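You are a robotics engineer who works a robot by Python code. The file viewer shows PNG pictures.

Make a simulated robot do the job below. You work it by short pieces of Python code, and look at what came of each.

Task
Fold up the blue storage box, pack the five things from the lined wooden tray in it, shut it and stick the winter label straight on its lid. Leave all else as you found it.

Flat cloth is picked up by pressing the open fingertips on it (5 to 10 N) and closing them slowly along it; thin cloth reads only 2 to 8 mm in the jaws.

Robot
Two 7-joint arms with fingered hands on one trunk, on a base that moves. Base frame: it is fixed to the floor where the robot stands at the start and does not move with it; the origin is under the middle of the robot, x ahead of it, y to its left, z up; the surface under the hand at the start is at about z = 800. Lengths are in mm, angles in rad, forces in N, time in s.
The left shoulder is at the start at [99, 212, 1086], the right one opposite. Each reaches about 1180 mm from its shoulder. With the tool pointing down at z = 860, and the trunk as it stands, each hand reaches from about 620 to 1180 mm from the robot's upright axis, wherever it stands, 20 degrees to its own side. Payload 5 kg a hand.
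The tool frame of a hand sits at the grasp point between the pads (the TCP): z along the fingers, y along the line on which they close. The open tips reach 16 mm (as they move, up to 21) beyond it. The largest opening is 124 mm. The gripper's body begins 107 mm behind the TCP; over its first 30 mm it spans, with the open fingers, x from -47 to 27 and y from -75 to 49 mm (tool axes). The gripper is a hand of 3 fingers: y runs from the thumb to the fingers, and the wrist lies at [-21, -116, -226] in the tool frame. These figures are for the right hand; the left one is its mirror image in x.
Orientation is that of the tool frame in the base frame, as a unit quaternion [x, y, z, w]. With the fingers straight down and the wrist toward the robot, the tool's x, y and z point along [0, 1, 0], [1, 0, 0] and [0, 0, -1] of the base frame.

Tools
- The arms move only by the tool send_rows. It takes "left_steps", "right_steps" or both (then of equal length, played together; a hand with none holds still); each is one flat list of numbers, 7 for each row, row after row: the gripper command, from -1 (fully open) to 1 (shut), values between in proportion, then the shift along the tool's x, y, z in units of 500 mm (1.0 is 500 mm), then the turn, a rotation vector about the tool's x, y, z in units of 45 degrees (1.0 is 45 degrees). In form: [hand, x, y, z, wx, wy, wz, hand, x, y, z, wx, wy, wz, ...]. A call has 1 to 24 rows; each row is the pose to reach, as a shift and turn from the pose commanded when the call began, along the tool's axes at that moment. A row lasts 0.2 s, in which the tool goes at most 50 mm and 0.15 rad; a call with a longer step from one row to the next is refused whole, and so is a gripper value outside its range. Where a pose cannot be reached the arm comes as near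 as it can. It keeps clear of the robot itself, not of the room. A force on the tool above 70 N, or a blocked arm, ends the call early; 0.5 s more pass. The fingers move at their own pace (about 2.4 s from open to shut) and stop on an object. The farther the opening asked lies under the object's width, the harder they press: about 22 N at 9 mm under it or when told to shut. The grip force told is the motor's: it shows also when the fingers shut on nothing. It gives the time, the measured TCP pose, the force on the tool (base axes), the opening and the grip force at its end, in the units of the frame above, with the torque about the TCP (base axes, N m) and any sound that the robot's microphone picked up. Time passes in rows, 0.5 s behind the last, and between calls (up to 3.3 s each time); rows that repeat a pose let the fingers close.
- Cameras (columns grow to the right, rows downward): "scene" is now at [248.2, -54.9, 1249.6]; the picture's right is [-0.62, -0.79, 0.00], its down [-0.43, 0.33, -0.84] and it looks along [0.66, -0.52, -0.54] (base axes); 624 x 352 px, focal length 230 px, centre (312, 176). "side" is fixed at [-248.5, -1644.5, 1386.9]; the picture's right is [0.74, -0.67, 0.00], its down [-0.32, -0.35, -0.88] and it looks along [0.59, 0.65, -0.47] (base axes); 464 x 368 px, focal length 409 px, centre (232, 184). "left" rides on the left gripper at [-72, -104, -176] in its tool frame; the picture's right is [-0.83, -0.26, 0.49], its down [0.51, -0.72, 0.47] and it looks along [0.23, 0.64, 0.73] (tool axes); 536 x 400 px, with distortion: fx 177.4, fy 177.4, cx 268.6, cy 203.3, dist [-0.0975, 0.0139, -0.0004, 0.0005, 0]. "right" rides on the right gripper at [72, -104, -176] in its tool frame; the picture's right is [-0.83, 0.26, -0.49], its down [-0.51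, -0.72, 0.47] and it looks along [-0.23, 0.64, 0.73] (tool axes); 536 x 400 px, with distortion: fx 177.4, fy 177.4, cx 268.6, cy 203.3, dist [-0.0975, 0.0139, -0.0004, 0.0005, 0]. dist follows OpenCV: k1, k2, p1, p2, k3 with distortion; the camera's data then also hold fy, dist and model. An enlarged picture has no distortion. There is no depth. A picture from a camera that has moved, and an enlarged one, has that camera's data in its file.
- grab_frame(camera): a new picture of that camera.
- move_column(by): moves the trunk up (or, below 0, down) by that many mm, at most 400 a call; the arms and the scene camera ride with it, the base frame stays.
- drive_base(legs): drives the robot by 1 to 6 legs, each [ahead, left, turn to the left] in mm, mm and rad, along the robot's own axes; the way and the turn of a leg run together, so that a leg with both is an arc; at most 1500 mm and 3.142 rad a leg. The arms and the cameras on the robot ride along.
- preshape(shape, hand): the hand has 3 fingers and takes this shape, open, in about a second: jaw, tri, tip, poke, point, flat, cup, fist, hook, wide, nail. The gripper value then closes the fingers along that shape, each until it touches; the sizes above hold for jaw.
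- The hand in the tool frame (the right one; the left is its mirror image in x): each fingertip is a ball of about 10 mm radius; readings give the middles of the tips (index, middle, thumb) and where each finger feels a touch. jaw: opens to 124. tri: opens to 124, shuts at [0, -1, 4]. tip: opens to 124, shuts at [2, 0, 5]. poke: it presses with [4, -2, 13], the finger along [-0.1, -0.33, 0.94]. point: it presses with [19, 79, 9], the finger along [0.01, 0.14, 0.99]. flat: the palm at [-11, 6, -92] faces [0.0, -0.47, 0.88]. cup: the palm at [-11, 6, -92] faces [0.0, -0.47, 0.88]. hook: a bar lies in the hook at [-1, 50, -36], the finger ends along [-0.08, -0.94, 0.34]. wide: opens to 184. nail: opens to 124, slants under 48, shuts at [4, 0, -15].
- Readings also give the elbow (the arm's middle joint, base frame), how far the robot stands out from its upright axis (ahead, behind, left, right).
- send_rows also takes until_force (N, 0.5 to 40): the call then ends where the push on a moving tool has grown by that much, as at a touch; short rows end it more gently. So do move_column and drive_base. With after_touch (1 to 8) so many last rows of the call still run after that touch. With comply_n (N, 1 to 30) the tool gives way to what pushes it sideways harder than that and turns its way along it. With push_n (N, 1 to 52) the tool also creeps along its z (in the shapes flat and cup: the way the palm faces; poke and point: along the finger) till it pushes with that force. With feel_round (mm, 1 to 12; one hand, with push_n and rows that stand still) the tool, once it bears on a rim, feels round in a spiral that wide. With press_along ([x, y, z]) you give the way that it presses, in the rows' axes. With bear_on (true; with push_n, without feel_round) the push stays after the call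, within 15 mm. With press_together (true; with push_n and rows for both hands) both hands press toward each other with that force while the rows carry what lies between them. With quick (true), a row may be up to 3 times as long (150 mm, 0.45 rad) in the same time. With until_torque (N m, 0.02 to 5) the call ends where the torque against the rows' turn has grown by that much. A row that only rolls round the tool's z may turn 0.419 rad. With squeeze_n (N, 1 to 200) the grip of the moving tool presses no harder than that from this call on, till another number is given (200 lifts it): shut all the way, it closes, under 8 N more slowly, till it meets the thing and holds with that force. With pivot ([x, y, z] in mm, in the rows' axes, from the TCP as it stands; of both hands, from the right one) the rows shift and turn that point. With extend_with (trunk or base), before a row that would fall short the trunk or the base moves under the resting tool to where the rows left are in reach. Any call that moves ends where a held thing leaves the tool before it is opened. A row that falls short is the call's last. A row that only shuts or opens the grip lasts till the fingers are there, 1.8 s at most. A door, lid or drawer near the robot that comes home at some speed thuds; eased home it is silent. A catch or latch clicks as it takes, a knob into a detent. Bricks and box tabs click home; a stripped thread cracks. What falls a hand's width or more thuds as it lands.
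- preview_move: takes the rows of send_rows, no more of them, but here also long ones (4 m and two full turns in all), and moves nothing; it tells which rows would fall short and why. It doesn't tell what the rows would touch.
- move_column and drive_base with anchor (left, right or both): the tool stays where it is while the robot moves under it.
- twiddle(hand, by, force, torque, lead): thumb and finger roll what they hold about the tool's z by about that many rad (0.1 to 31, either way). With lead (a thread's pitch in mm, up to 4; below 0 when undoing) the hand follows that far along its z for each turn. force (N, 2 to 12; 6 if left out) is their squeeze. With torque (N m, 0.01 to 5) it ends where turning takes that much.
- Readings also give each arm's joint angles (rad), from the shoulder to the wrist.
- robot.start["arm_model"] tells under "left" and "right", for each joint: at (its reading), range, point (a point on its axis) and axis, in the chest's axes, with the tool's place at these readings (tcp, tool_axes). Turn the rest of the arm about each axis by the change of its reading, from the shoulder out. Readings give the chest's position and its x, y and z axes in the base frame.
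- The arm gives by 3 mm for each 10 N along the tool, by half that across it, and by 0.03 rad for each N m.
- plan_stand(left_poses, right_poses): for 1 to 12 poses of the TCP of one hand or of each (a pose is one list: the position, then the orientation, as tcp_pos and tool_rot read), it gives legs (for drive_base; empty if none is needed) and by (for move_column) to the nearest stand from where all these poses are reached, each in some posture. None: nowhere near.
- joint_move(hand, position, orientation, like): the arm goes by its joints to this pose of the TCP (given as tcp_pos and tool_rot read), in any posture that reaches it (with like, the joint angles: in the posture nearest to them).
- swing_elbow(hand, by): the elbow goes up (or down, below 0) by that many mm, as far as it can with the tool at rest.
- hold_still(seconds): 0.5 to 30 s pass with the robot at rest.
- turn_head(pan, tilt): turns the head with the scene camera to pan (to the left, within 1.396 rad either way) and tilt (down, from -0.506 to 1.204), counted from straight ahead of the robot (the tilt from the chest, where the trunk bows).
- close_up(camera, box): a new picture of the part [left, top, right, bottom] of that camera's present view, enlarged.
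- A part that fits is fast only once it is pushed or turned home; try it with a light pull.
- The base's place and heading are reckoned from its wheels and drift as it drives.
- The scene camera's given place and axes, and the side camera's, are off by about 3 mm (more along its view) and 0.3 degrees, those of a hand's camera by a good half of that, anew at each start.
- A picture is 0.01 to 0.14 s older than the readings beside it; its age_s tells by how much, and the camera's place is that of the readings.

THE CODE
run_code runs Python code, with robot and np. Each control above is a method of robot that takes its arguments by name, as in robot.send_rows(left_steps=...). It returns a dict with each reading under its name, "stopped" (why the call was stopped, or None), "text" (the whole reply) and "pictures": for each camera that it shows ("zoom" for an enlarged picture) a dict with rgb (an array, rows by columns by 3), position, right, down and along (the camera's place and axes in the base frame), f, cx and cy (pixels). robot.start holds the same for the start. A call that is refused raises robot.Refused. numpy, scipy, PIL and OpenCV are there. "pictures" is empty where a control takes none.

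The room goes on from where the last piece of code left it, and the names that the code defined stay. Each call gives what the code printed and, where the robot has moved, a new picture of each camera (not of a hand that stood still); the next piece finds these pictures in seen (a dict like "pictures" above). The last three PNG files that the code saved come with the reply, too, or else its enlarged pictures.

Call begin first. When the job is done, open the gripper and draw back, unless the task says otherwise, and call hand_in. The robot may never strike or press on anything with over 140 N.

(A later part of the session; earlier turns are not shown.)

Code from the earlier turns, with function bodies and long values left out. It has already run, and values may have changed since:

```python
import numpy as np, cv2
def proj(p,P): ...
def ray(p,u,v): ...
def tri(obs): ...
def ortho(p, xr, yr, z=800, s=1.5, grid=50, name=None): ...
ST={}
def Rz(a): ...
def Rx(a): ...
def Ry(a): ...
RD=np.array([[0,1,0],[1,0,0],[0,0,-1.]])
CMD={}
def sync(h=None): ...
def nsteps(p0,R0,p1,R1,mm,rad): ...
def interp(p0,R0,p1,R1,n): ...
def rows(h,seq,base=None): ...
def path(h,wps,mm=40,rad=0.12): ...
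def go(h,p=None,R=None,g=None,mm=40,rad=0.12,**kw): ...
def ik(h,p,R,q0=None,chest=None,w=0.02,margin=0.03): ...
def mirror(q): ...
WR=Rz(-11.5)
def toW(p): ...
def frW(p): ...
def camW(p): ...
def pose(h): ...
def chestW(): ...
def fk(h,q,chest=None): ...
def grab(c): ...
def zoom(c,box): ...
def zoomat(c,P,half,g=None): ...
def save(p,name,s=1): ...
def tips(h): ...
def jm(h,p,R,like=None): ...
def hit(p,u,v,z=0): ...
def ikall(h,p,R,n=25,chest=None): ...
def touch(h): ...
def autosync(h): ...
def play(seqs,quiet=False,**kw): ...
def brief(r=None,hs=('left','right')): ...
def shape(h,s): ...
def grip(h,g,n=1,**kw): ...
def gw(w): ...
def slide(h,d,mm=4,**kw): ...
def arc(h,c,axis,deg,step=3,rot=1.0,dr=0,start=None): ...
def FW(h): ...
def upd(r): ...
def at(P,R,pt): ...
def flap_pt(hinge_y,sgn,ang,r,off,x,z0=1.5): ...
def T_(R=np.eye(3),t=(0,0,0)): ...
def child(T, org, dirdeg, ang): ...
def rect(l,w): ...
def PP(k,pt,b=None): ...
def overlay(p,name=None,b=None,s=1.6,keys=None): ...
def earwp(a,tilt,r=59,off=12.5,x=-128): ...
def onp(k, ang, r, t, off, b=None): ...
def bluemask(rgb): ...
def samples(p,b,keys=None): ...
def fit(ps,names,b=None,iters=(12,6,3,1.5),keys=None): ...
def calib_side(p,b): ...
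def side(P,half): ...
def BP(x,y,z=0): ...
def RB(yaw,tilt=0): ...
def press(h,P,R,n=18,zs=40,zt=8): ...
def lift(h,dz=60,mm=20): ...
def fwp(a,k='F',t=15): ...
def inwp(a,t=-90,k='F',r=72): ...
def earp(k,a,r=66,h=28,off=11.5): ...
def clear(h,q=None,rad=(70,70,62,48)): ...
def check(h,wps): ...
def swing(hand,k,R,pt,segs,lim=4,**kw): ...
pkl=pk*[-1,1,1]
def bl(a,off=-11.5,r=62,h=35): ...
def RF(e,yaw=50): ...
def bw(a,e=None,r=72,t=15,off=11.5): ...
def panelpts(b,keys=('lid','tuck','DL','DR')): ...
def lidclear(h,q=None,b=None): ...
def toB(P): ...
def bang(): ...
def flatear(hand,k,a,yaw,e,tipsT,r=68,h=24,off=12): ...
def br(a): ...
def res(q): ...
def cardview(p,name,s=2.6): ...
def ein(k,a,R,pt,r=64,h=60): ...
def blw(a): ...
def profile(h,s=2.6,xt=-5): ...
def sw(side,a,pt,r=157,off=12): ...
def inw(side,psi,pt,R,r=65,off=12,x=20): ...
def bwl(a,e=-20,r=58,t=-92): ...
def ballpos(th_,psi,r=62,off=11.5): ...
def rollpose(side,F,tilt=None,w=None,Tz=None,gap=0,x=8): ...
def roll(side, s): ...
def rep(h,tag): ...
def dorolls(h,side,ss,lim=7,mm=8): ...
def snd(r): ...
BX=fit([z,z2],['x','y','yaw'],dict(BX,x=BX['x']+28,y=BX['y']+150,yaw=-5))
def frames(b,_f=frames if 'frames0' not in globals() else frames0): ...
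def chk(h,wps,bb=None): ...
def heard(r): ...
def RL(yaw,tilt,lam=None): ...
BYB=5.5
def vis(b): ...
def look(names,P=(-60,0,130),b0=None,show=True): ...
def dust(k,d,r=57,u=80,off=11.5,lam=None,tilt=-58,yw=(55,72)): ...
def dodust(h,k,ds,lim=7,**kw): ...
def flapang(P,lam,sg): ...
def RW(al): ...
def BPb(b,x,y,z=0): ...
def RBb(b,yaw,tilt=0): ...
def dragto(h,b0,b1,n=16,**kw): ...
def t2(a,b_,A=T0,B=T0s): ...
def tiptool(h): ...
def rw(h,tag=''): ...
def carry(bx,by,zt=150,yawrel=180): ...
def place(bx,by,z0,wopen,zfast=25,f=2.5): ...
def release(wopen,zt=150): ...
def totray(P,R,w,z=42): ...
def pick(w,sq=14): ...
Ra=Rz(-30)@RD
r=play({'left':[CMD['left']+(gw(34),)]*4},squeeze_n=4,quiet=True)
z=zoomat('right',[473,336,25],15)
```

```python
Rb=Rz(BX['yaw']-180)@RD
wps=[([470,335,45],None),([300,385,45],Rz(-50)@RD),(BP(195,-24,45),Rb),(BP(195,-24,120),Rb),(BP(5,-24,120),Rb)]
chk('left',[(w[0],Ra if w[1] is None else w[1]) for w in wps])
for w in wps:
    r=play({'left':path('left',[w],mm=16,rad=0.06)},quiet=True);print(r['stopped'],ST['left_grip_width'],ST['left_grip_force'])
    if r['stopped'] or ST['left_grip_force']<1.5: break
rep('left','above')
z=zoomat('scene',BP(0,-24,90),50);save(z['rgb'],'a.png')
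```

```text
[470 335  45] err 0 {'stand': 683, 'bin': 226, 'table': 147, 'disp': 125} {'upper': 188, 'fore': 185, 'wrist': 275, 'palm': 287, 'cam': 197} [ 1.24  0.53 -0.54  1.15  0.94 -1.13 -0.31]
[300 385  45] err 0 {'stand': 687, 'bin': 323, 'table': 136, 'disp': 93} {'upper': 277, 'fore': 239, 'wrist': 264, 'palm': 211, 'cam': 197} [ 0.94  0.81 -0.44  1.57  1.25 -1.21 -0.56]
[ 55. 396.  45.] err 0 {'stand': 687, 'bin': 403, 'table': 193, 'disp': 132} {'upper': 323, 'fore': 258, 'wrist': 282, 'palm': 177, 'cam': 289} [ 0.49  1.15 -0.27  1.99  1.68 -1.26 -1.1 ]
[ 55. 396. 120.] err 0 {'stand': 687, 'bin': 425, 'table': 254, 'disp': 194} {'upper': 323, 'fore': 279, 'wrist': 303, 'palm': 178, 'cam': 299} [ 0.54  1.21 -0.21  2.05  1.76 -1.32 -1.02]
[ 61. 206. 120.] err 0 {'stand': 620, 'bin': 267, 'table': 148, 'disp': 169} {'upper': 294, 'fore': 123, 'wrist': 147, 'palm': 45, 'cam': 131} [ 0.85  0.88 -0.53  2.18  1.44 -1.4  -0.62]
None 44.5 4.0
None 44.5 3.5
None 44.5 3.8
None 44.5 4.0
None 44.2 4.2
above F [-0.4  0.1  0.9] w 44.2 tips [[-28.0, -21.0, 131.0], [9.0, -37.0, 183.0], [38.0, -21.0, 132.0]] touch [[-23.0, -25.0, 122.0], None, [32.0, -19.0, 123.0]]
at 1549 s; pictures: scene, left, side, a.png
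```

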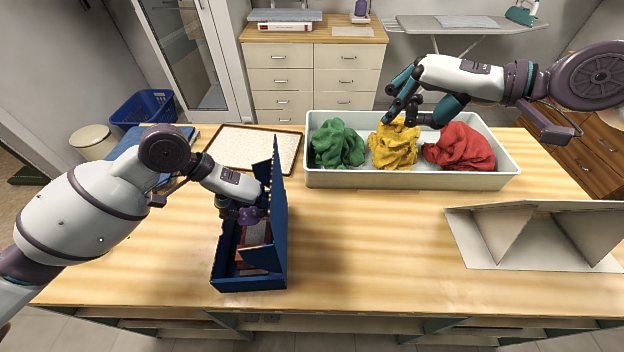

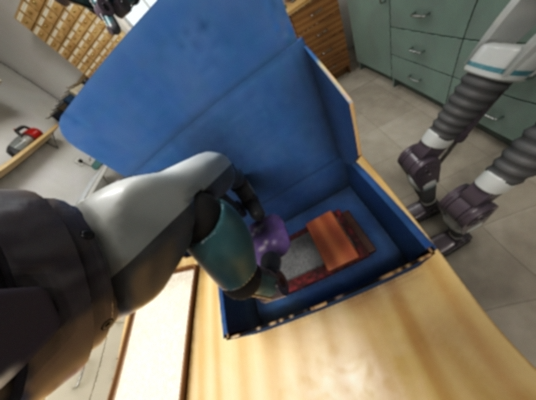

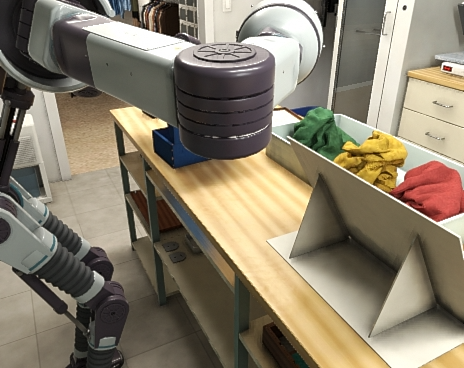

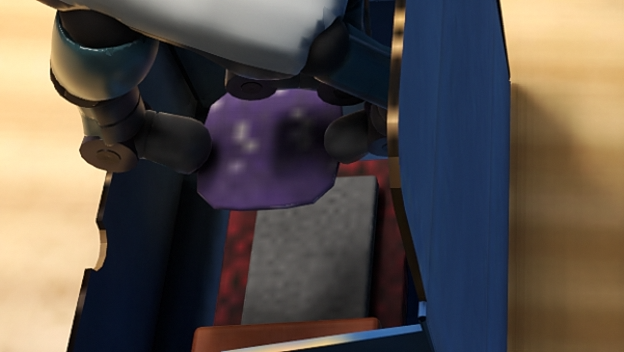

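```python
r=go('left',BP(5,-23,50),mm=8,until_force=3,quiet=True);print(r['stopped']);rep('left','low')
if not r['stopped']:
    r=go('left',BP(5,-23,35),mm=2,until_force=1.8,quiet=True);print(r['stopped']);rep('left','set %.1f'%pose('left')[0][2])
    sync('left');p,R=CMD['left']
    play({'left':[(p+[0,0,1],R,gw(50)),(p+[0,0,2.5],R,gw(54)),(p+[0,0,4.5],R,gw(58)),(p+[0,0,7],R,gw(62)),(p+[0,0,8],R,gw(65)),(p+[0,0,8],R,gw(65))]},quiet=True);rep('left','open')
    slide('left',[0,0,20],mm=5,quiet=True);p=CMD['left'][0]
    go('left',[p[0],p[1],150],mm=20,quiet=True);go('left',BP(170,0,150),mm=25,quiet=True)
b=look(['x','y','yaw','lid','DL','DR'],P=(0,0,80),show=False)
z=zoomat('scene',BP(0,0,30),80);save(cv2.resize(z['rgb'],None,fx=1.6,fy=1.6,interpolation=cv2.INTER_CUBIC),'c.png')
```

```text
None
low F [0.2 0.2 0.3] w 44.2 tips [[-28.0, -20.0, 62.0], [9.0, -35.0, 114.0], [37.0, -19.0, 63.0]] touch [[-23.0, -24.0, 53.0], None, [31.0, -17.0, 54.0]]
stopped in row 8 (left hand): the force on the tool changed by as much as was asked; the commanded pose now lies on the row's line, as far along as the tool got
set 35.3 F [ 0.3 -0.8  1.9] w 43.4 tips [[-26.0, -20.0, 50.0], [9.0, -35.0, 101.0], [37.0, -20.0, 53.0]] touch [[-21.0, -22.0, 42.0], None, [30.0, -23.0, 44.0]]
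open F [ 0.2  0.2 -0.1] w 64.6 tips [[-37.0, -23.0, 41.0], [9.0, -34.0, 98.0], [47.0, -23.0, 44.0]] touch []
{'x': 37.0, 'y': 206.3, 'yaw': 91.6, 'lid': -2.3, 'DL': 99.5, 'DR': 89.8} inliers 0.53
at 1561 s; pictures: scene, left, side, c.png
```

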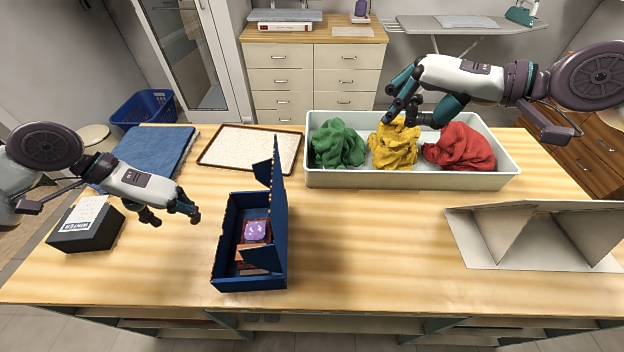

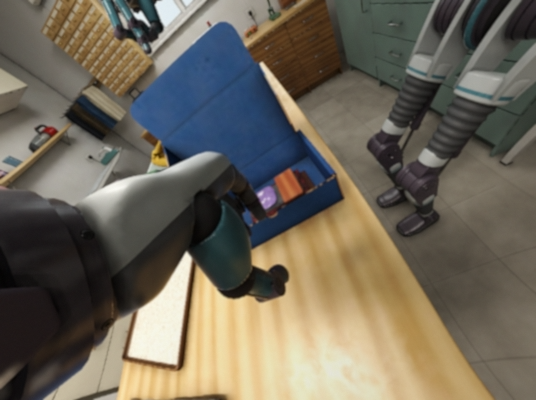

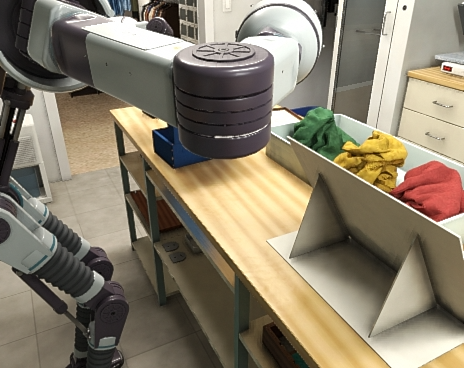

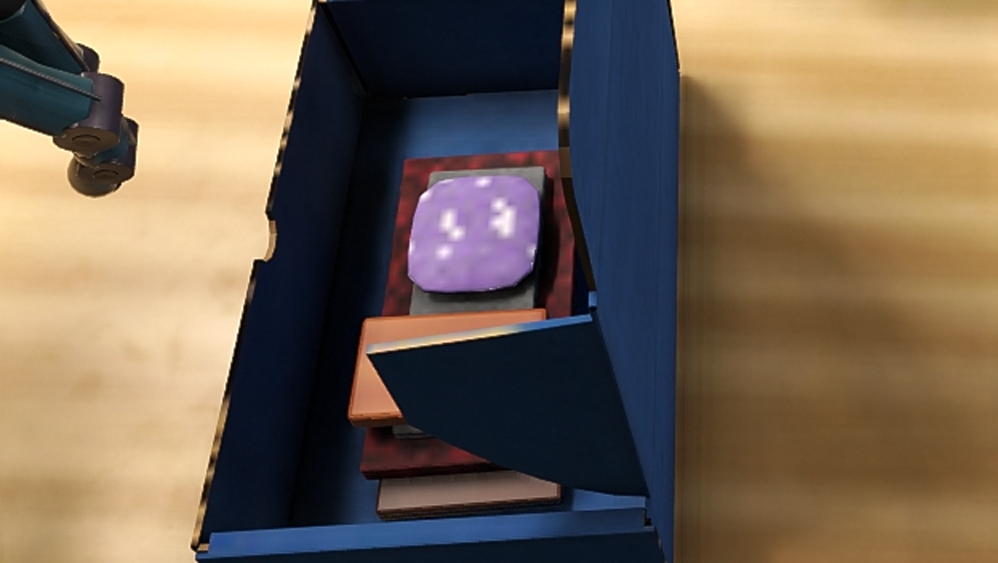

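```python
BX.update(x=b['x'],y=b['y'],yaw=b['yaw'],lid=-2.4,DL=97,DR=95)
def RS(al): return Rz(BX['yaw']-90)@Rx(al)@RD      # left hand, pointing at the hinge side, back of hand away from robot
def supp(u,gap=0,lam=None,al=-80):
    P=PP('lid',(u,0,13.5+gap),dict(BX,lid=BX['lid'] if lam is None else lam));R=RS(al)
    return (at(P,R,pkl),R)
def tuckR(tau,lam,d=60,tilt=-45,off=11.5,w=124):
    P=PP('tuck',(d,0,-off),dict(BX,lid=lam,tuck=tau));R=Rz(BX['yaw'])@RD@Rx(tilt)
    return (at(P,R,[-4,w/2+9.7,4.7]),R,gw(w))
chk('left',[supp(128,150),supp(128,0)])
chk('right',[tuckR(-25,-2.4)[:2],tuckR(0,-2.4)[:2],tuckR(50,0)[:2],tuckR(100,0)[:2]])
def lidR(lam,u=85,Tz=60,gap=0):
    F=toB(PP('lid',(u,0,-11.5),dict(BX,lid=lam)));T=np.array([-84-11-gap,0,Tz]);dd=F-T
    tilt=-np.degrees(np.arctan2(dd[2],dd[0]));w=np.linalg.norm(dd)-19.5;R=Rz(BX['yaw'])@RD@Rx(tilt)
    return (at(BP(*F),R,[-4,w/2+9.7,4.7]),R,gw(w))
def tuckL(tau,lam,d=45,al=-55,off=13.5):
    P=PP('tuck',(d,0,-off),dict(BX,lid=lam,tuck=tau));R=RS(al)
    return (at(P,R,pkl),R)
chk('right',[lidR(l)[:2] for l in (30,45,65,90)],dict(BX,lid=60,tuck=90))
chk('left',[tuckL(70,5),tuckL(90,35),tuckL(104,55),tuckL(104,68)],dict(BX,lid=60,tuck=90))
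```

```text
[ 32. 290. 211.] err 0 {'stand': 688, 'bin': 472, 'table': 157, 'disp': 143} {'upper': 323, 'fore': 251, 'wrist': 275, 'palm': 192, 'cam': 250} [-0.24  1.04  0.26  2.26  2.3  -0.39  0.09]
[ 36. 140. 210.] err 0 {'stand': 636, 'bin': 358, 'table': 156, 'disp': 219} {'upper': 323, 'fore': 101, 'wrist': 125, 'palm': 80, 'cam': 120} [ 0.62  1.28 -0.84  2.39  2.3   0.18  0.11]
[ 38.  30. 245.] err 0 {'stand': -18, 'bin': 151, 'table': 248, 'disp': 783} {'upper': 384, 'fore': 258, 'wrist': 282, 'palm': 124, 'cam': 262} [ 1.25  1.06 -1.09  2.15  2.49 -0.66 -1.33]
[ 37.  54. 255.] err 0 {'stand': -11, 'bin': 159, 'table': 249, 'disp': 763} {'upper': 384, 'fore': 235, 'wrist': 259, 'palm': 101, 'cam': 238} [ 1.3   1.02 -1.12  2.16  2.44 -0.61 -1.26]
[ 36. 113. 241.] err 0 {'stand': -24, 'bin': 151, 'table': 232, 'disp': 703} {'upper': 383, 'fore': 176, 'wrist': 200, 'palm': 42, 'cam': 180} [ 1.35  0.92 -1.22  2.16  2.33 -0.51 -1.18]
[ 35. 134. 194.] err 0 {'stand': -45, 'bin': 123, 'table': 199, 'disp': 670} {'upper': 380, 'fore': 155, 'wrist': 179, 'palm': 21, 'cam': 159} [ 1.29  0.86 -1.25  2.11  2.3  -0.49 -1.24]
[ 35. 127. 114.] err 0 {'stand': 12, 'bin': 94, 'table': 37, 'disp': 663} {'upper': 455, 'fore': 176, 'wrist': 200, 'palm': 82, 'cam': 173} [ 0.82  0.71 -0.93  1.88  2.62 -0.77 -1.8 ]
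[ 35. 137. 109.] err 0 {'stand': -8, 'bin': 94, 'table': 80, 'disp': 653} {'upper': 463, 'fore': 171, 'wrist': 195, 'palm': 76, 'cam': 168} [ 0.99  0.77 -1.09  1.96  2.45 -0.62 -1.6 ]
[ 35. 147.  99.] err 0 {'stand': -44, 'bin': 99, 'table': 133, 'disp': 631} {'upper': 472, 'fore': 164, 'wrist': 188, 'palm': 67, 'cam': 161} [ 1.31  0.8  -1.41  2.03  2.16 -0.45 -1.22]
[ 34. 155.  82.] err 0 {'stand': 29, 'bin': 118, 'table': 185, 'disp': 589} {'upper': 478, 'fore': 155, 'wrist': 179, 'palm': 48, 'cam': 152} [ 1.79  0.69 -1.88  2.07  1.67 -0.34 -0.52]
[ 35. 188. 264.] err 30 {'stand': 653, 'bin': 403, 'table': 296, 'disp': 288} {'upper': 365, 'fore': 177, 'wrist': 201, 'palm': 119, 'cam': 237} [ 0.61  1.43 -0.48  2.48  0.93 -0.44  1.57]
[ 33. 266. 194.] err 0 {'stand': 688, 'bin': 431, 'table': 233, 'disp': 223} {'upper': 371, 'fore': 178, 'wrist': 202, 'palm': 96, 'cam': 198} [ 0.64  1.66 -0.79  2.42  0.04 -0.12  2.37]
[ 32. 287. 132.] err 0 {'stand': 688, 'bin': 424, 'table': 172, 'disp': 168} {'upper': 371, 'fore': 165, 'wrist': 189, 'palm': 80, 'cam': 161} [ 1.05  1.6  -1.33  2.32 -0.68 -0.08  2.97]
[ 32. 294.  95.] err 0 {'stand': 688, 'bin': 421, 'table': 135, 'disp': 141} {'upper': 370, 'fore': 154, 'wrist': 178, 'palm': 68, 'cam': 142} [-0.12  1.5  -0.19  2.26 -0.75 -0.05  2.97]
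at 1561 s; pictures: none, as the robot has not moved
```

```python
import contextlib
@contextlib.contextmanager
def shifted(d):
    k='chest position';old=ST[k];ST[k]=(np.array(old)+WR@np.array(d,float)).tolist()
    try: yield
    finally: ST[k]=old
def quick(h,wps,q=None,bb=None):
    q=np.array(ST[h+'_joint angles'] if q is None else q,float)
    for w in wps:
        q,ep,er=ik(h,np.array(w[0],float),w[1],q);c=clear(h,q)
        print(np.round(w[0]),'err %.0f'%(ep+300*er),c,'lid',min(v for k,v in lidclear(h,q,bb).items() if k in('upper','fore','wrist')),q.round(2))
for d in ([-190,60,0],):
  with shifted(d):
    quick('left',[supp(128,150),supp(128,0),tuckL(90,35),tuckL(104,55),tuckL(104,68)],[0.5,1.1,-0.3,1.8,2.0,-0.8,0])
    quick('right',[tuckR(-25,-2.4),tuckR(50,0),tuckR(100,0)]+[lidR(l) for l in (30,45,65,90)],[1.5,0.8,-1.4,1.7,2.3,-0.7,-1.2])
```

```text
[ 32. 290. 211.] err 0 {'stand': 785, 'bin': 472, 'table': 155, 'disp': 143} lid 251 [ 0.61  0.98 -0.4   1.94  1.96 -0.39  0.48]
[ 36. 140. 210.] err 0 {'stand': 636, 'bin': 358, 'table': 148, 'disp': 221} lid 101 [ 0.86  0.84 -0.73  2.    1.09 -0.28  1.3 ]
[ 33. 266. 194.] err 0 {'stand': 708, 'bin': 431, 'table': 233, 'disp': 223} lid 213 [ 0.99  1.13 -0.79  2.06  1.17 -0.51  1.17]
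[ 32. 287. 132.] err 0 {'stand': 724, 'bin': 424, 'table': 172, 'disp': 168} lid 220 [ 0.93  1.13 -0.84  1.98  1.24 -0.4   1.03]
[ 32. 294.  95.] err 0 {'stand': 730, 'bin': 420, 'table': 135, 'disp': 141} lid 225 [ 0.9   1.12 -0.87  1.93  1.28 -0.34  0.95]
[ 38.  30. 245.] err 0 {'stand': 19, 'bin': 151, 'table': 250, 'disp': 783} lid 258 [ 1.44  0.87 -1.13  1.6   2.62 -0.99 -1.45]
[ 36. 113. 241.] err 0 {'stand': 51, 'bin': 151, 'table': 243, 'disp': 703} lid 176 [ 1.46  0.77 -1.18  1.64  2.56 -0.86 -1.4 ]
[ 35. 134. 194.] err 0 {'stand': 55, 'bin': 123, 'table': 199, 'disp': 670} lid 155 [ 1.41  0.72 -1.19  1.6   2.55 -0.84 -1.45]
[ 35. 127. 114.] err 0 {'stand': 80, 'bin': 94, 'table': 37, 'disp': 663} lid 175 [ 1.13  0.6  -1.01  1.37  2.78 -1.07 -1.83]
[ 35. 137. 109.] err 0 {'stand': 74, 'bin': 94, 'table': 80, 'disp': 653} lid 161 [ 1.23  0.64 -1.11  1.45  2.65 -0.94 -1.7 ]
[ 35. 147.  99.] err 0 {'stand': 69, 'bin': 99, 'table': 133, 'disp': 631} lid 130 [ 1.4   0.67 -1.3   1.53  2.45 -0.81 -1.49]
[ 34. 155.  82.] err 0 {'stand': 76, 'bin': 118, 'table': 185, 'disp': 589} lid 75 [ 1.65  0.64 -1.58  1.59  2.18 -0.72 -1.14]
at 1561 s; pictures: none, as the robot has not moved
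```

```python
shape('left','jaw');sync('left')
play({'left':[CMD['left']+(gw(30),)]*2},squeeze_n=200,quiet=True)
Rb=Rz(BX['yaw']-180)@RD
go('left',BP(84,0,120),Rb,mm=15,quiet=True)
r=go('left',BP(84,0,68),Rb,mm=6,until_force=3,quiet=True);rep('left','straddle');print(r['stopped'])
if not r['stopped']:
    grip('left',1.0,2,quiet=True);rep('left','pinch');sync('left')
    B3=dict(BX,x=25,y=BX['y']+110,yaw=90)
    dragto('left',BX,B3,n=18,quiet=True);BX.update(B3);rep('left','dragged')
    sync('left');grip('left',gw(30),2,quiet=True);slide('left',[0,0,70],mm=12,quiet=True)
    go('left',BP(200,0,200),mm=25,quiet=True)
b=look(['x','y','yaw','lid'],P=(0,0,80))
```

```text
straddle F [ 1.2  1.  -0.1] w 31.8 tips [[58.0, 9.0, 62.0], [59.0, -15.0, 64.0], [110.0, 1.0, 64.0]] touch []
None
pinch F [-0.1  0.1  0.2] w 1.5 tips [[77.0, 8.0, 63.0], [77.0, -15.0, 63.0], [93.0, 1.0, 64.0]] touch [[84.0, 8.0, 62.0], [84.0, -15.0, 62.0], [87.0, 1.0, 65.0]]
dragged F [-0.5 -0.  -0.4] w 1.1 tips [[76.0, 9.0, 64.0], [77.0, -14.0, 65.0], [93.0, 2.0, 66.0]] touch [[83.0, 9.0, 64.0], [83.0, -12.0, 66.0], [86.0, 1.0, 67.0]]
{'x': 29.2, 'y': 317.9, 'yaw': 93.0, 'lid': -2.2} inliers 0.47
at 1581 s; pictures: scene, left, side, a.png, b.png
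```

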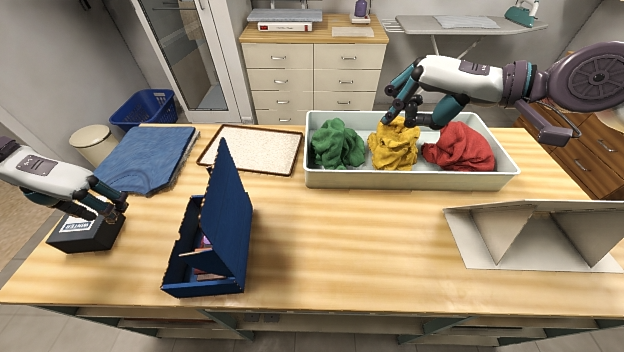

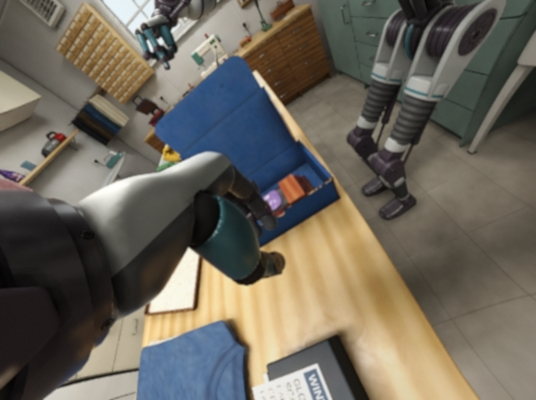

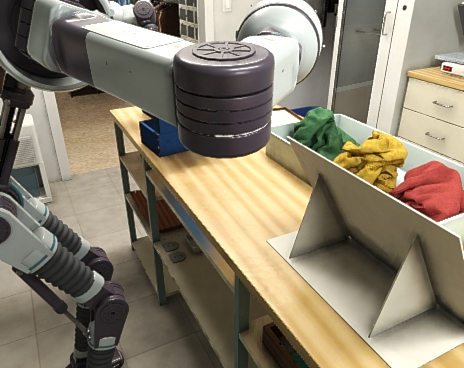

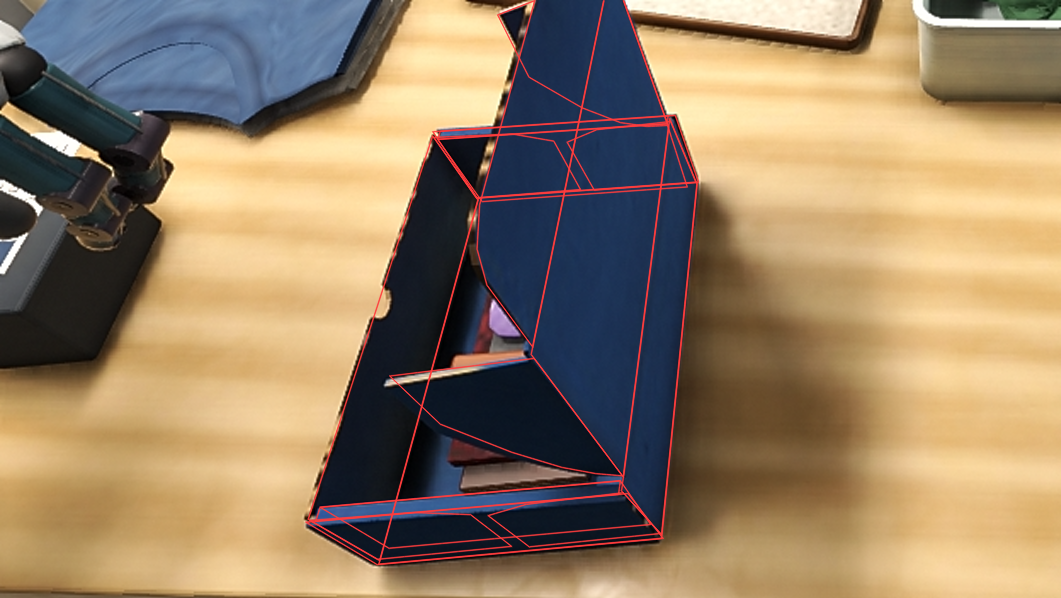

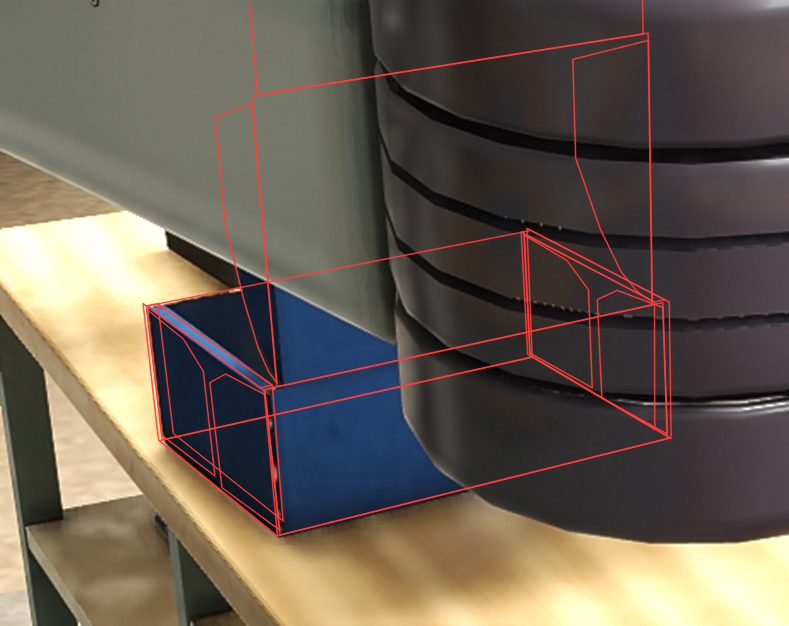

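```python
BX.update(x=b['x'],y=b['y']+0.5,yaw=b['yaw'])
print(toW(ST['left_elbow']).round(),toW(ST['right_elbow']).round())
r=upd(robot.drive_base(legs=[[-185,125,0]]));print(r['stopped'],ST['robot x, y, heading'])
sync('left');sync('right');print(CMD['left'][0],CMD['right'][0],clear('left'),clear('right'))
shape('right','jaw');sync('right');shape('left','poke');sync('left')
b=look(['x','y','yaw','lid'],P=(0,0,130))
BX.update(x=b['x'],y=b['y'],yaw=b['yaw'],lid=b['lid'])
quick('left',[supp(128,150),supp(128,0),tuckL(90,35),tuckL(104,55),tuckL(104,68)])
quick('right',[tuckR(-25,-2.4),tuckR(50,0),tuckR(100,0)]+[lidR(l) for l in (30,45,65,90)])
```

```text
[-377.  743.  374.] [-297. -612.  451.]
None [-108.1, -426.0, -0.233]
[-155.28384376  643.86720515  198.5       ] [-64.25719452  26.41955625 372.5       ] {'stand': 888, 'bin': 743, 'table': 348, 'disp': 309} {'stand': 230, 'bin': 431, 'table': 417, 'disp': 813}
{'x': 31.0, 'y': 317.9, 'yaw': 93.3, 'lid': -2.1} inliers 0.65
[ 24. 402. 210.] err 0 {'stand': 888, 'bin': 566, 'table': 156, 'disp': 128} lid 251 [ 0.59  1.14 -0.47  1.96  2.41 -0.29  0.1 ]
[ 32. 252. 210.] err 0 {'stand': 745, 'bin': 444, 'table': 156, 'disp': 167} lid 101 [ 1.29  1.09 -1.34  2.04  2.25  0.14  0.36]
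[ 25. 378. 194.] err 0 {'stand': 816, 'bin': 513, 'table': 233, 'disp': 193} lid 213 [ 2.33  1.22 -2.41  2.08  2.77  0.1  -0.12]
[ 24. 398. 132.] err 0 {'stand': 833, 'bin': 511, 'table': 172, 'disp': 140} lid 220 [ 1.95  1.27 -2.1   2.    2.62  0.06 -0.1 ]
[ 23. 405.  95.] err 0 {'stand': 839, 'bin': 510, 'table': 135, 'disp': 113} lid 225 [ 1.69  1.27 -1.86  1.95  2.53  0.03 -0.09]
[ 37. 142. 245.] err 0 {'stand': 86, 'bin': 147, 'table': 235, 'disp': 676} lid 260 [ 1.38  0.8  -1.05  1.63  2.52 -0.98 -1.37]
[ 32. 224. 241.] err 0 {'stand': 113, 'bin': 148, 'table': 226, 'disp': 597} lid 177 [ 1.41  0.7  -1.11  1.66  2.45 -0.86 -1.31]
[ 31. 245. 194.] err 0 {'stand': 125, 'bin': 121, 'table': 194, 'disp': 562} lid 156 [ 1.36  0.65 -1.12  1.62  2.43 -0.84 -1.37]
[ 31. 238. 114.] err 0 {'stand': 169, 'bin': 90, 'table': 37, 'disp': 552} lid 175 [ 1.08  0.53 -0.93  1.38  2.66 -1.06 -1.76]
[ 31. 248. 109.] err 0 {'stand': 155, 'bin': 91, 'table': 80, 'disp': 541} lid 162 [ 1.18  0.57 -1.04  1.46  2.53 -0.94 -1.63]
[ 30. 259.  99.] err 0 {'stand': 137, 'bin': 97, 'table': 133, 'disp': 520} lid 131 [ 1.34  0.61 -1.23  1.54  2.33 -0.81 -1.4 ]
[ 30. 266.  82.] err 0 {'stand': 124, 'bin': 118, 'table': 185, 'disp': 481} lid 76 [ 1.59  0.58 -1.51  1.59  2.06 -0.74 -1.05]
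at 1588 s; pictures: scene, right, left, side, a.png, b.png
```

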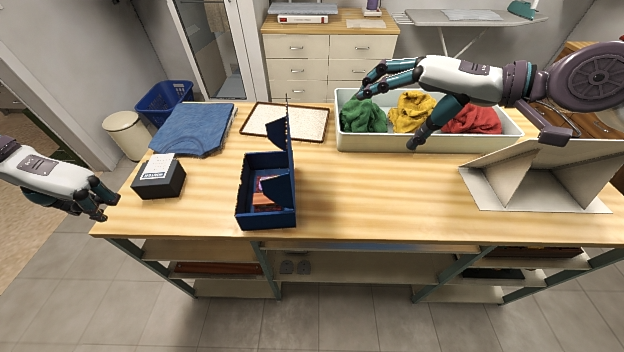

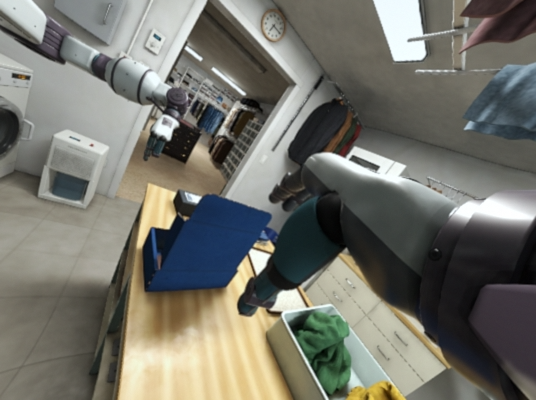

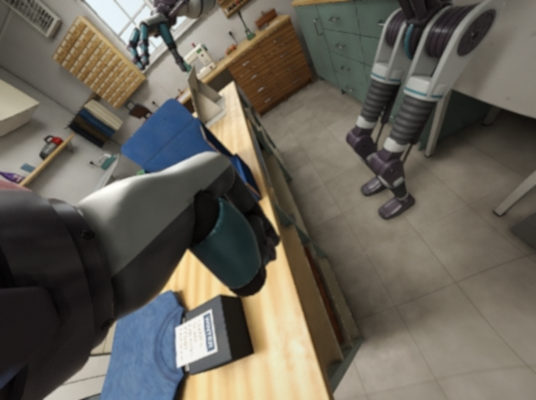

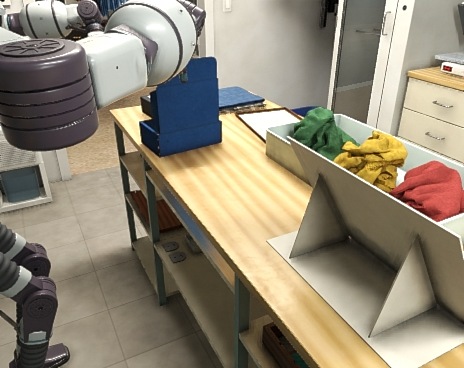

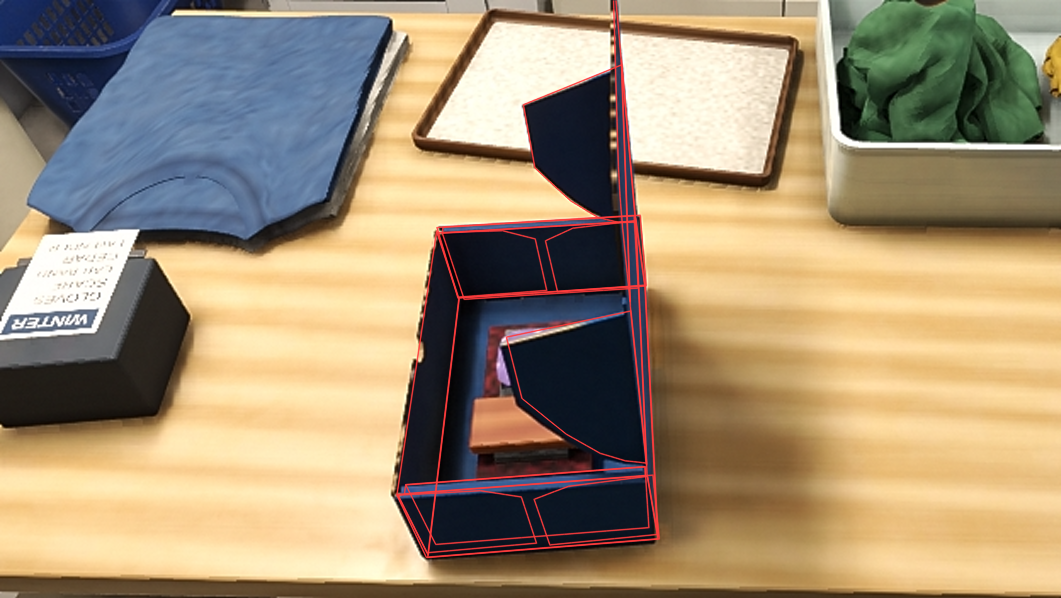

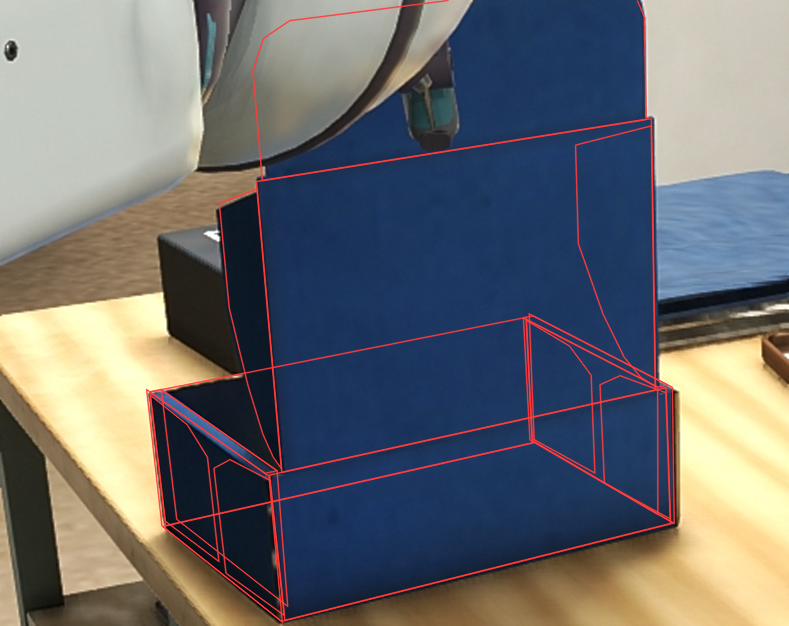

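```python
def RS(al,yw=-15): return Rz(BX['yaw']-90+yw)@Rx(al)@RD
quick('left',[supp(128,150),supp(128,0,6),tuckL(90,35),tuckL(104,55),tuckL(104,68)])
w=supp(128,170)
go('left',w[0],w[1],mm=25,rad=0.1);print(ST['left_joint angles'],clear('left'))
w=supp(128,0,6);go('left',w[0],w[1],mm=15,until_force=3);rep('left','supp')
w=tuckR(-25,-2)
wps=[(w[0]+[0,-30,20],w[1],-1.0),w]
chk('right',[x[:2] for x in wps])
play({'right':path('right',wps,mm=20,rad=0.1)});rep('right','')
z=zoomat('scene',BP(-40,0,200),80);save(overlay(z,b=vis(BX),s=1.6),'a.png')
```

```text
[ 25. 402. 210.] err 0 {'stand': 888, 'bin': 564, 'table': 155, 'disp': 93} lid 278 [ 0.65  0.98 -0.36  1.78  2.29 -0.74  0.14]
[ 33. 270. 207.] err 0 {'stand': 786, 'bin': 444, 'table': 147, 'disp': 113} lid 148 [ 0.83  0.88 -0.62  1.86  2.07 -0.52  0.34]
[ 27. 378. 194.] err 0 {'stand': 841, 'bin': 515, 'table': 234, 'disp': 167} lid 239 [ 0.97  1.15 -0.74  1.92  1.83 -0.61  0.44]
[ 26. 399. 132.] err 0 {'stand': 858, 'bin': 515, 'table': 172, 'disp': 109} lid 247 [ 0.88  1.13 -0.72  1.84  1.92 -0.59  0.26]
[ 25. 406.  95.] err 0 {'stand': 864, 'bin': 513, 'table': 135, 'disp': 77} lid 252 [ 0.83  1.1  -0.71  1.79  1.96 -0.58  0.16]
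L [ 24.3 421.6 210.4] F [ 0.7 -0.2 -0.5] w 0.2 gf 0.0 touch None
[0.644, 1.012, -0.365, 1.756, 2.361, -0.759, 0.084] {'stand': 888, 'bin': 581, 'table': 156, 'disp': 93}
L [ 33.1 271.  207.7] F [-0.1 -0.6 -0.1] w 0.2 gf 0.0 touch None
supp F [-0.1 -0.6 -0.1] w 0.2 tips [[-46.0, 1.0, 212.0], [16.0, -11.0, 204.0], [5.0, -6.0, 224.0]] touch []
[ 37. 113. 265.] err 0 {'stand': 77, 'bin': 162, 'table': 252, 'disp': 710} {'upper': 484, 'fore': 289, 'wrist': 313, 'palm': 155, 'cam': 292} [ 1.4   0.84 -1.04  1.63  2.55 -1.02 -1.37]
[ 37. 143. 245.] err 0 {'stand': 85, 'bin': 147, 'table': 236, 'disp': 675} {'upper': 476, 'fore': 258, 'wrist': 282, 'palm': 124, 'cam': 262} [ 1.39  0.8  -1.06  1.63  2.52 -0.97 -1.37]
R [ 36.8 145.3 244.2] F [-0.1 -0.2  0.5] w 116.8 gf 0.1 touch None
 F [-0.1 -0.2  0.5] w 116.8 tips [[-114.0, 12.0, 292.0], [-114.0, -11.0, 291.0], [-216.0, 4.0, 192.0]] touch []
at 1605 s; pictures: scene, right, left, side, a.png
```

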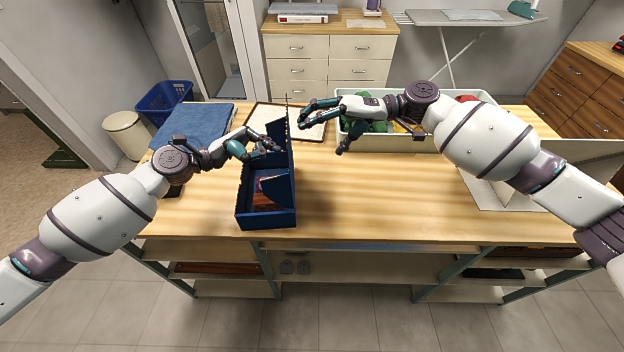

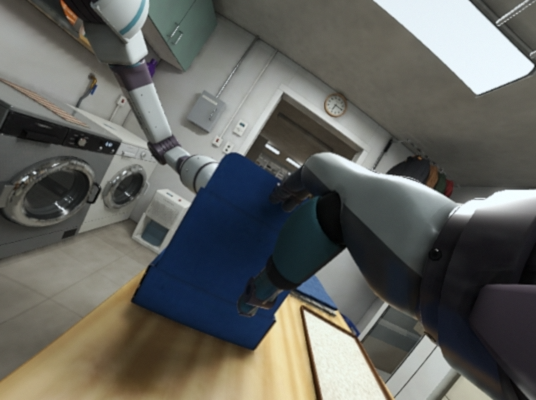

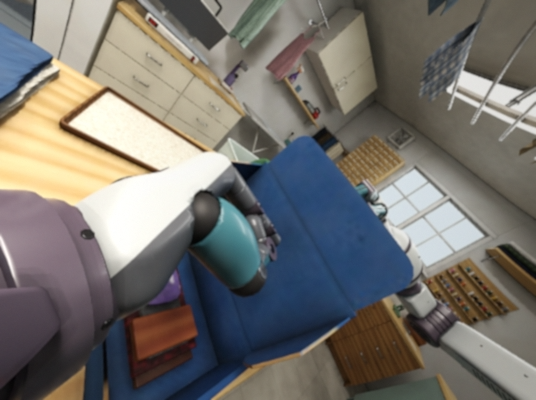

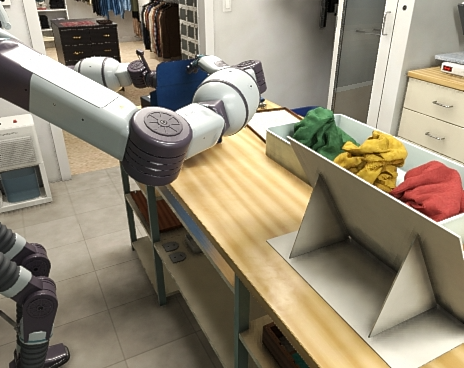

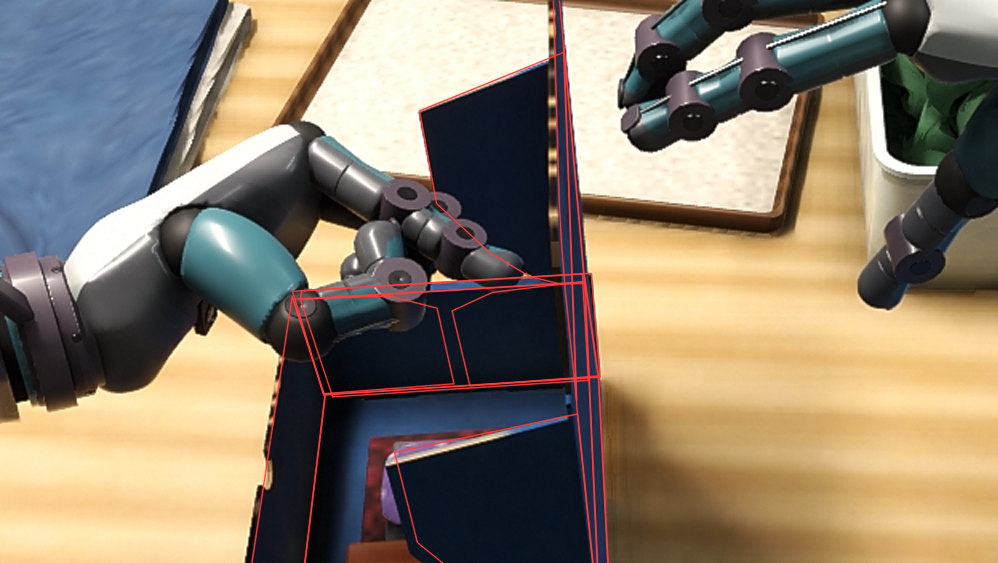

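```python
def dotuck(lst,lim=9,**kw):
    for tau,lam in lst:
        w=tuckR(tau,lam,**kw)
        r=play({'right':path('right',[w],mm=6,rad=0.05)+[w]},quiet=True)
        print((tau,lam),'FR',FW('right').round(1),'FL',FW('left').round(1),'tR',[None if t is None else toB(t).round().tolist() for t in (touch('right') or [])],'tL',[None if t is None else toB(t).round().tolist() for t in (touch('left') or [])],heard(r))
        if r['stopped'] or np.linalg.norm(FW('right'))>lim: print(r['stopped']);return False
    return True
def look2(names,b0,P=(-20,0,160),half=100):
    zz=zoomat('scene',BP(*P),half);zs=side(BP(*P),55)
    b=fit([zz],names,vis(b0))
    save(overlay(zz,b=b,s=1.8),'a.png');save(overlay(zs,b=b,s=1.5),'b.png')
    return dict(b,y=b['y']-BYB)
dotuck([(0,-2),(4,3),(8,6),(20,6),(32,6)],d=62)
b=look2(['x','y','yaw','lid','tuck'],dict(BX,lid=6,tuck=28))
```

```text
(0, -2) FR [ 0.8 -0.1  0.3] FL [-0.1 -0.1  0.1] tR [] tL [] []
(4, 3) FR [-0.3 -0.8  0. ] FL [-0.4  0.2  0.7] tR [] tL [] []
(8, 6) FR [-1.1 -1.2  0.1] FL [0.9 2.4 0. ] tR [None, [-43.0, -10.0, 299.0], None] tL [[-59.0, -2.0, 212.0], None, None] []
(20, 6) FR [-0.4 -2.1  0.7] FL [ 1.3  2.8 -0.5] tR [None, [-31.0, -7.0, 298.0], None] tL [[-59.0, -1.0, 212.0], None, None] []
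(32, 6) FR [-0.7 -2.9  2.1] FL [ 0.2  4.6 -2. ] tR [None, [-18.0, -5.0, 294.0], None] tL [[-58.0, -2.0, 214.0], None, None] []
{'x': 33.7, 'y': 293.6, 'yaw': 94.7, 'lid': 17.8, 'tuck': 14.8} inliers 0.75
at 1615 s; pictures: scene, right, side, a.png, b.png
```

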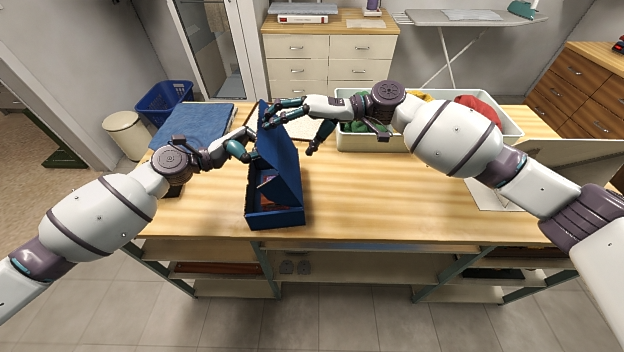

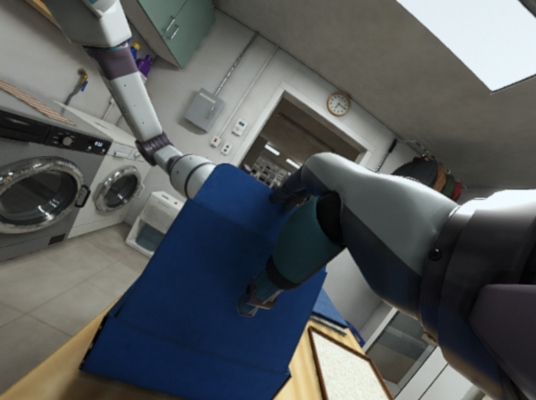

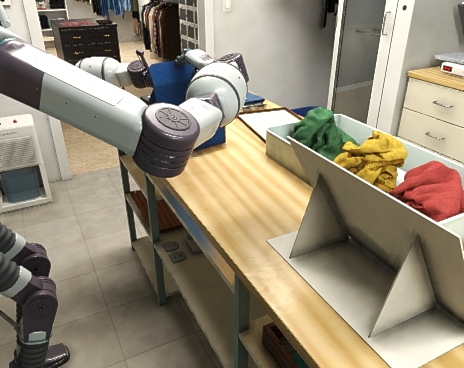

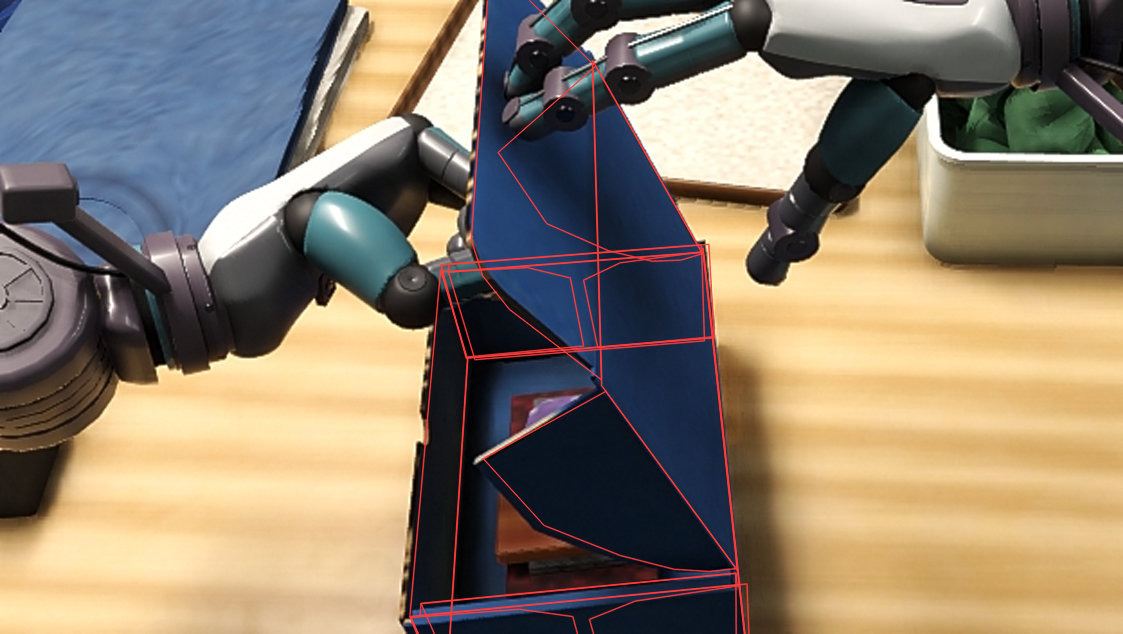

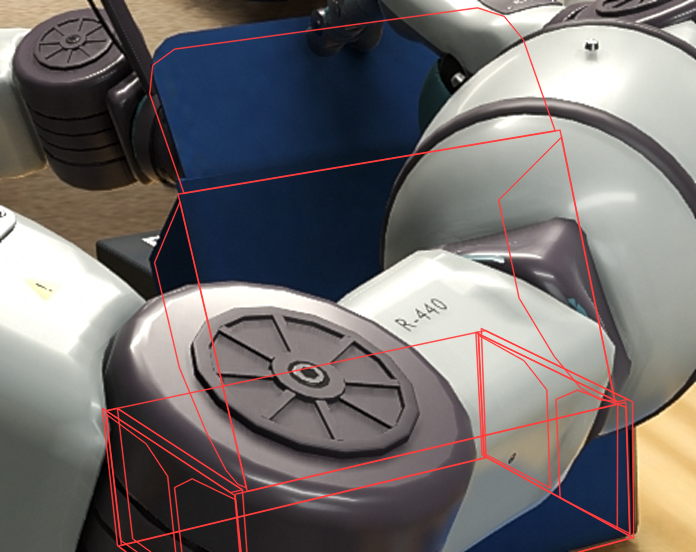

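```python
BX.update(x=b['x'],y=b['y'],yaw=b['yaw'])
rep('left','');rep('right','')
dotuck([(0,14)],d=62)
w=supp(145,0,15,al=-84);go('left',w[0],w[1],mm=4,rad=0.03,quiet=True);rep('left','supp')
dotuck([(10,15),(22,15),(34,15)],d=60)
b=look2(['x','y','yaw','lid','tuck'],dict(BX,lid=16,tuck=30))
```

```text
F [ 0.2  4.6 -2. ] w 0.2 tips [[-21.0, 1.0, 212.0], [40.0, -12.0, 205.0], [31.0, -9.0, 224.0]] touch [[-34.0, -0.0, 213.0], None, None]
 F [-0.7 -2.9  2.1] w 121.5 tips [[-4.0, 14.0, 299.0], [-3.0, -10.0, 299.0], [-106.0, 9.0, 198.0]] touch [None, [7.0, -4.0, 293.0], None]
(0, 14) FR [ 0.7 -1.1  1.2] FL [ 0.2 -0.1 -0.9] tR [None, [-22.0, -5.0, 293.0], None] tL [] []
supp F [-0.  -0.9 -0.2] w 0.2 tips [[-23.0, 1.0, 220.0], [39.0, -10.0, 209.0], [31.0, -8.0, 230.0]] touch []
(10, 15) FR [ 0.2 -2.2  0.7] FL [-0.5  1.9 -1.1] tR [None, [-7.0, -6.0, 290.0], None] tL [[-35.0, -2.0, 222.0], None, None] []
(22, 15) FR [ 0.2 -3.4  0.7] FL [-0.6  3.  -2.9] tR [None, [1.0, -5.0, 285.0], None] tL [[-35.0, -1.0, 223.0], None, None] []
(34, 15) FR [ 1.2 -4.7  1.5] FL [-0.2  6.3 -2.8] tR [None, [14.0, -4.0, 279.0], None] tL [[-35.0, -1.0, 224.0], None, None] []
{'x': 41.0, 'y': 281.0, 'yaw': 96.3, 'lid': 22.2, 'tuck': 23.3} inliers 0.71
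at 1621 s; pictures: scene, right, left, side, a.png, b.png
```

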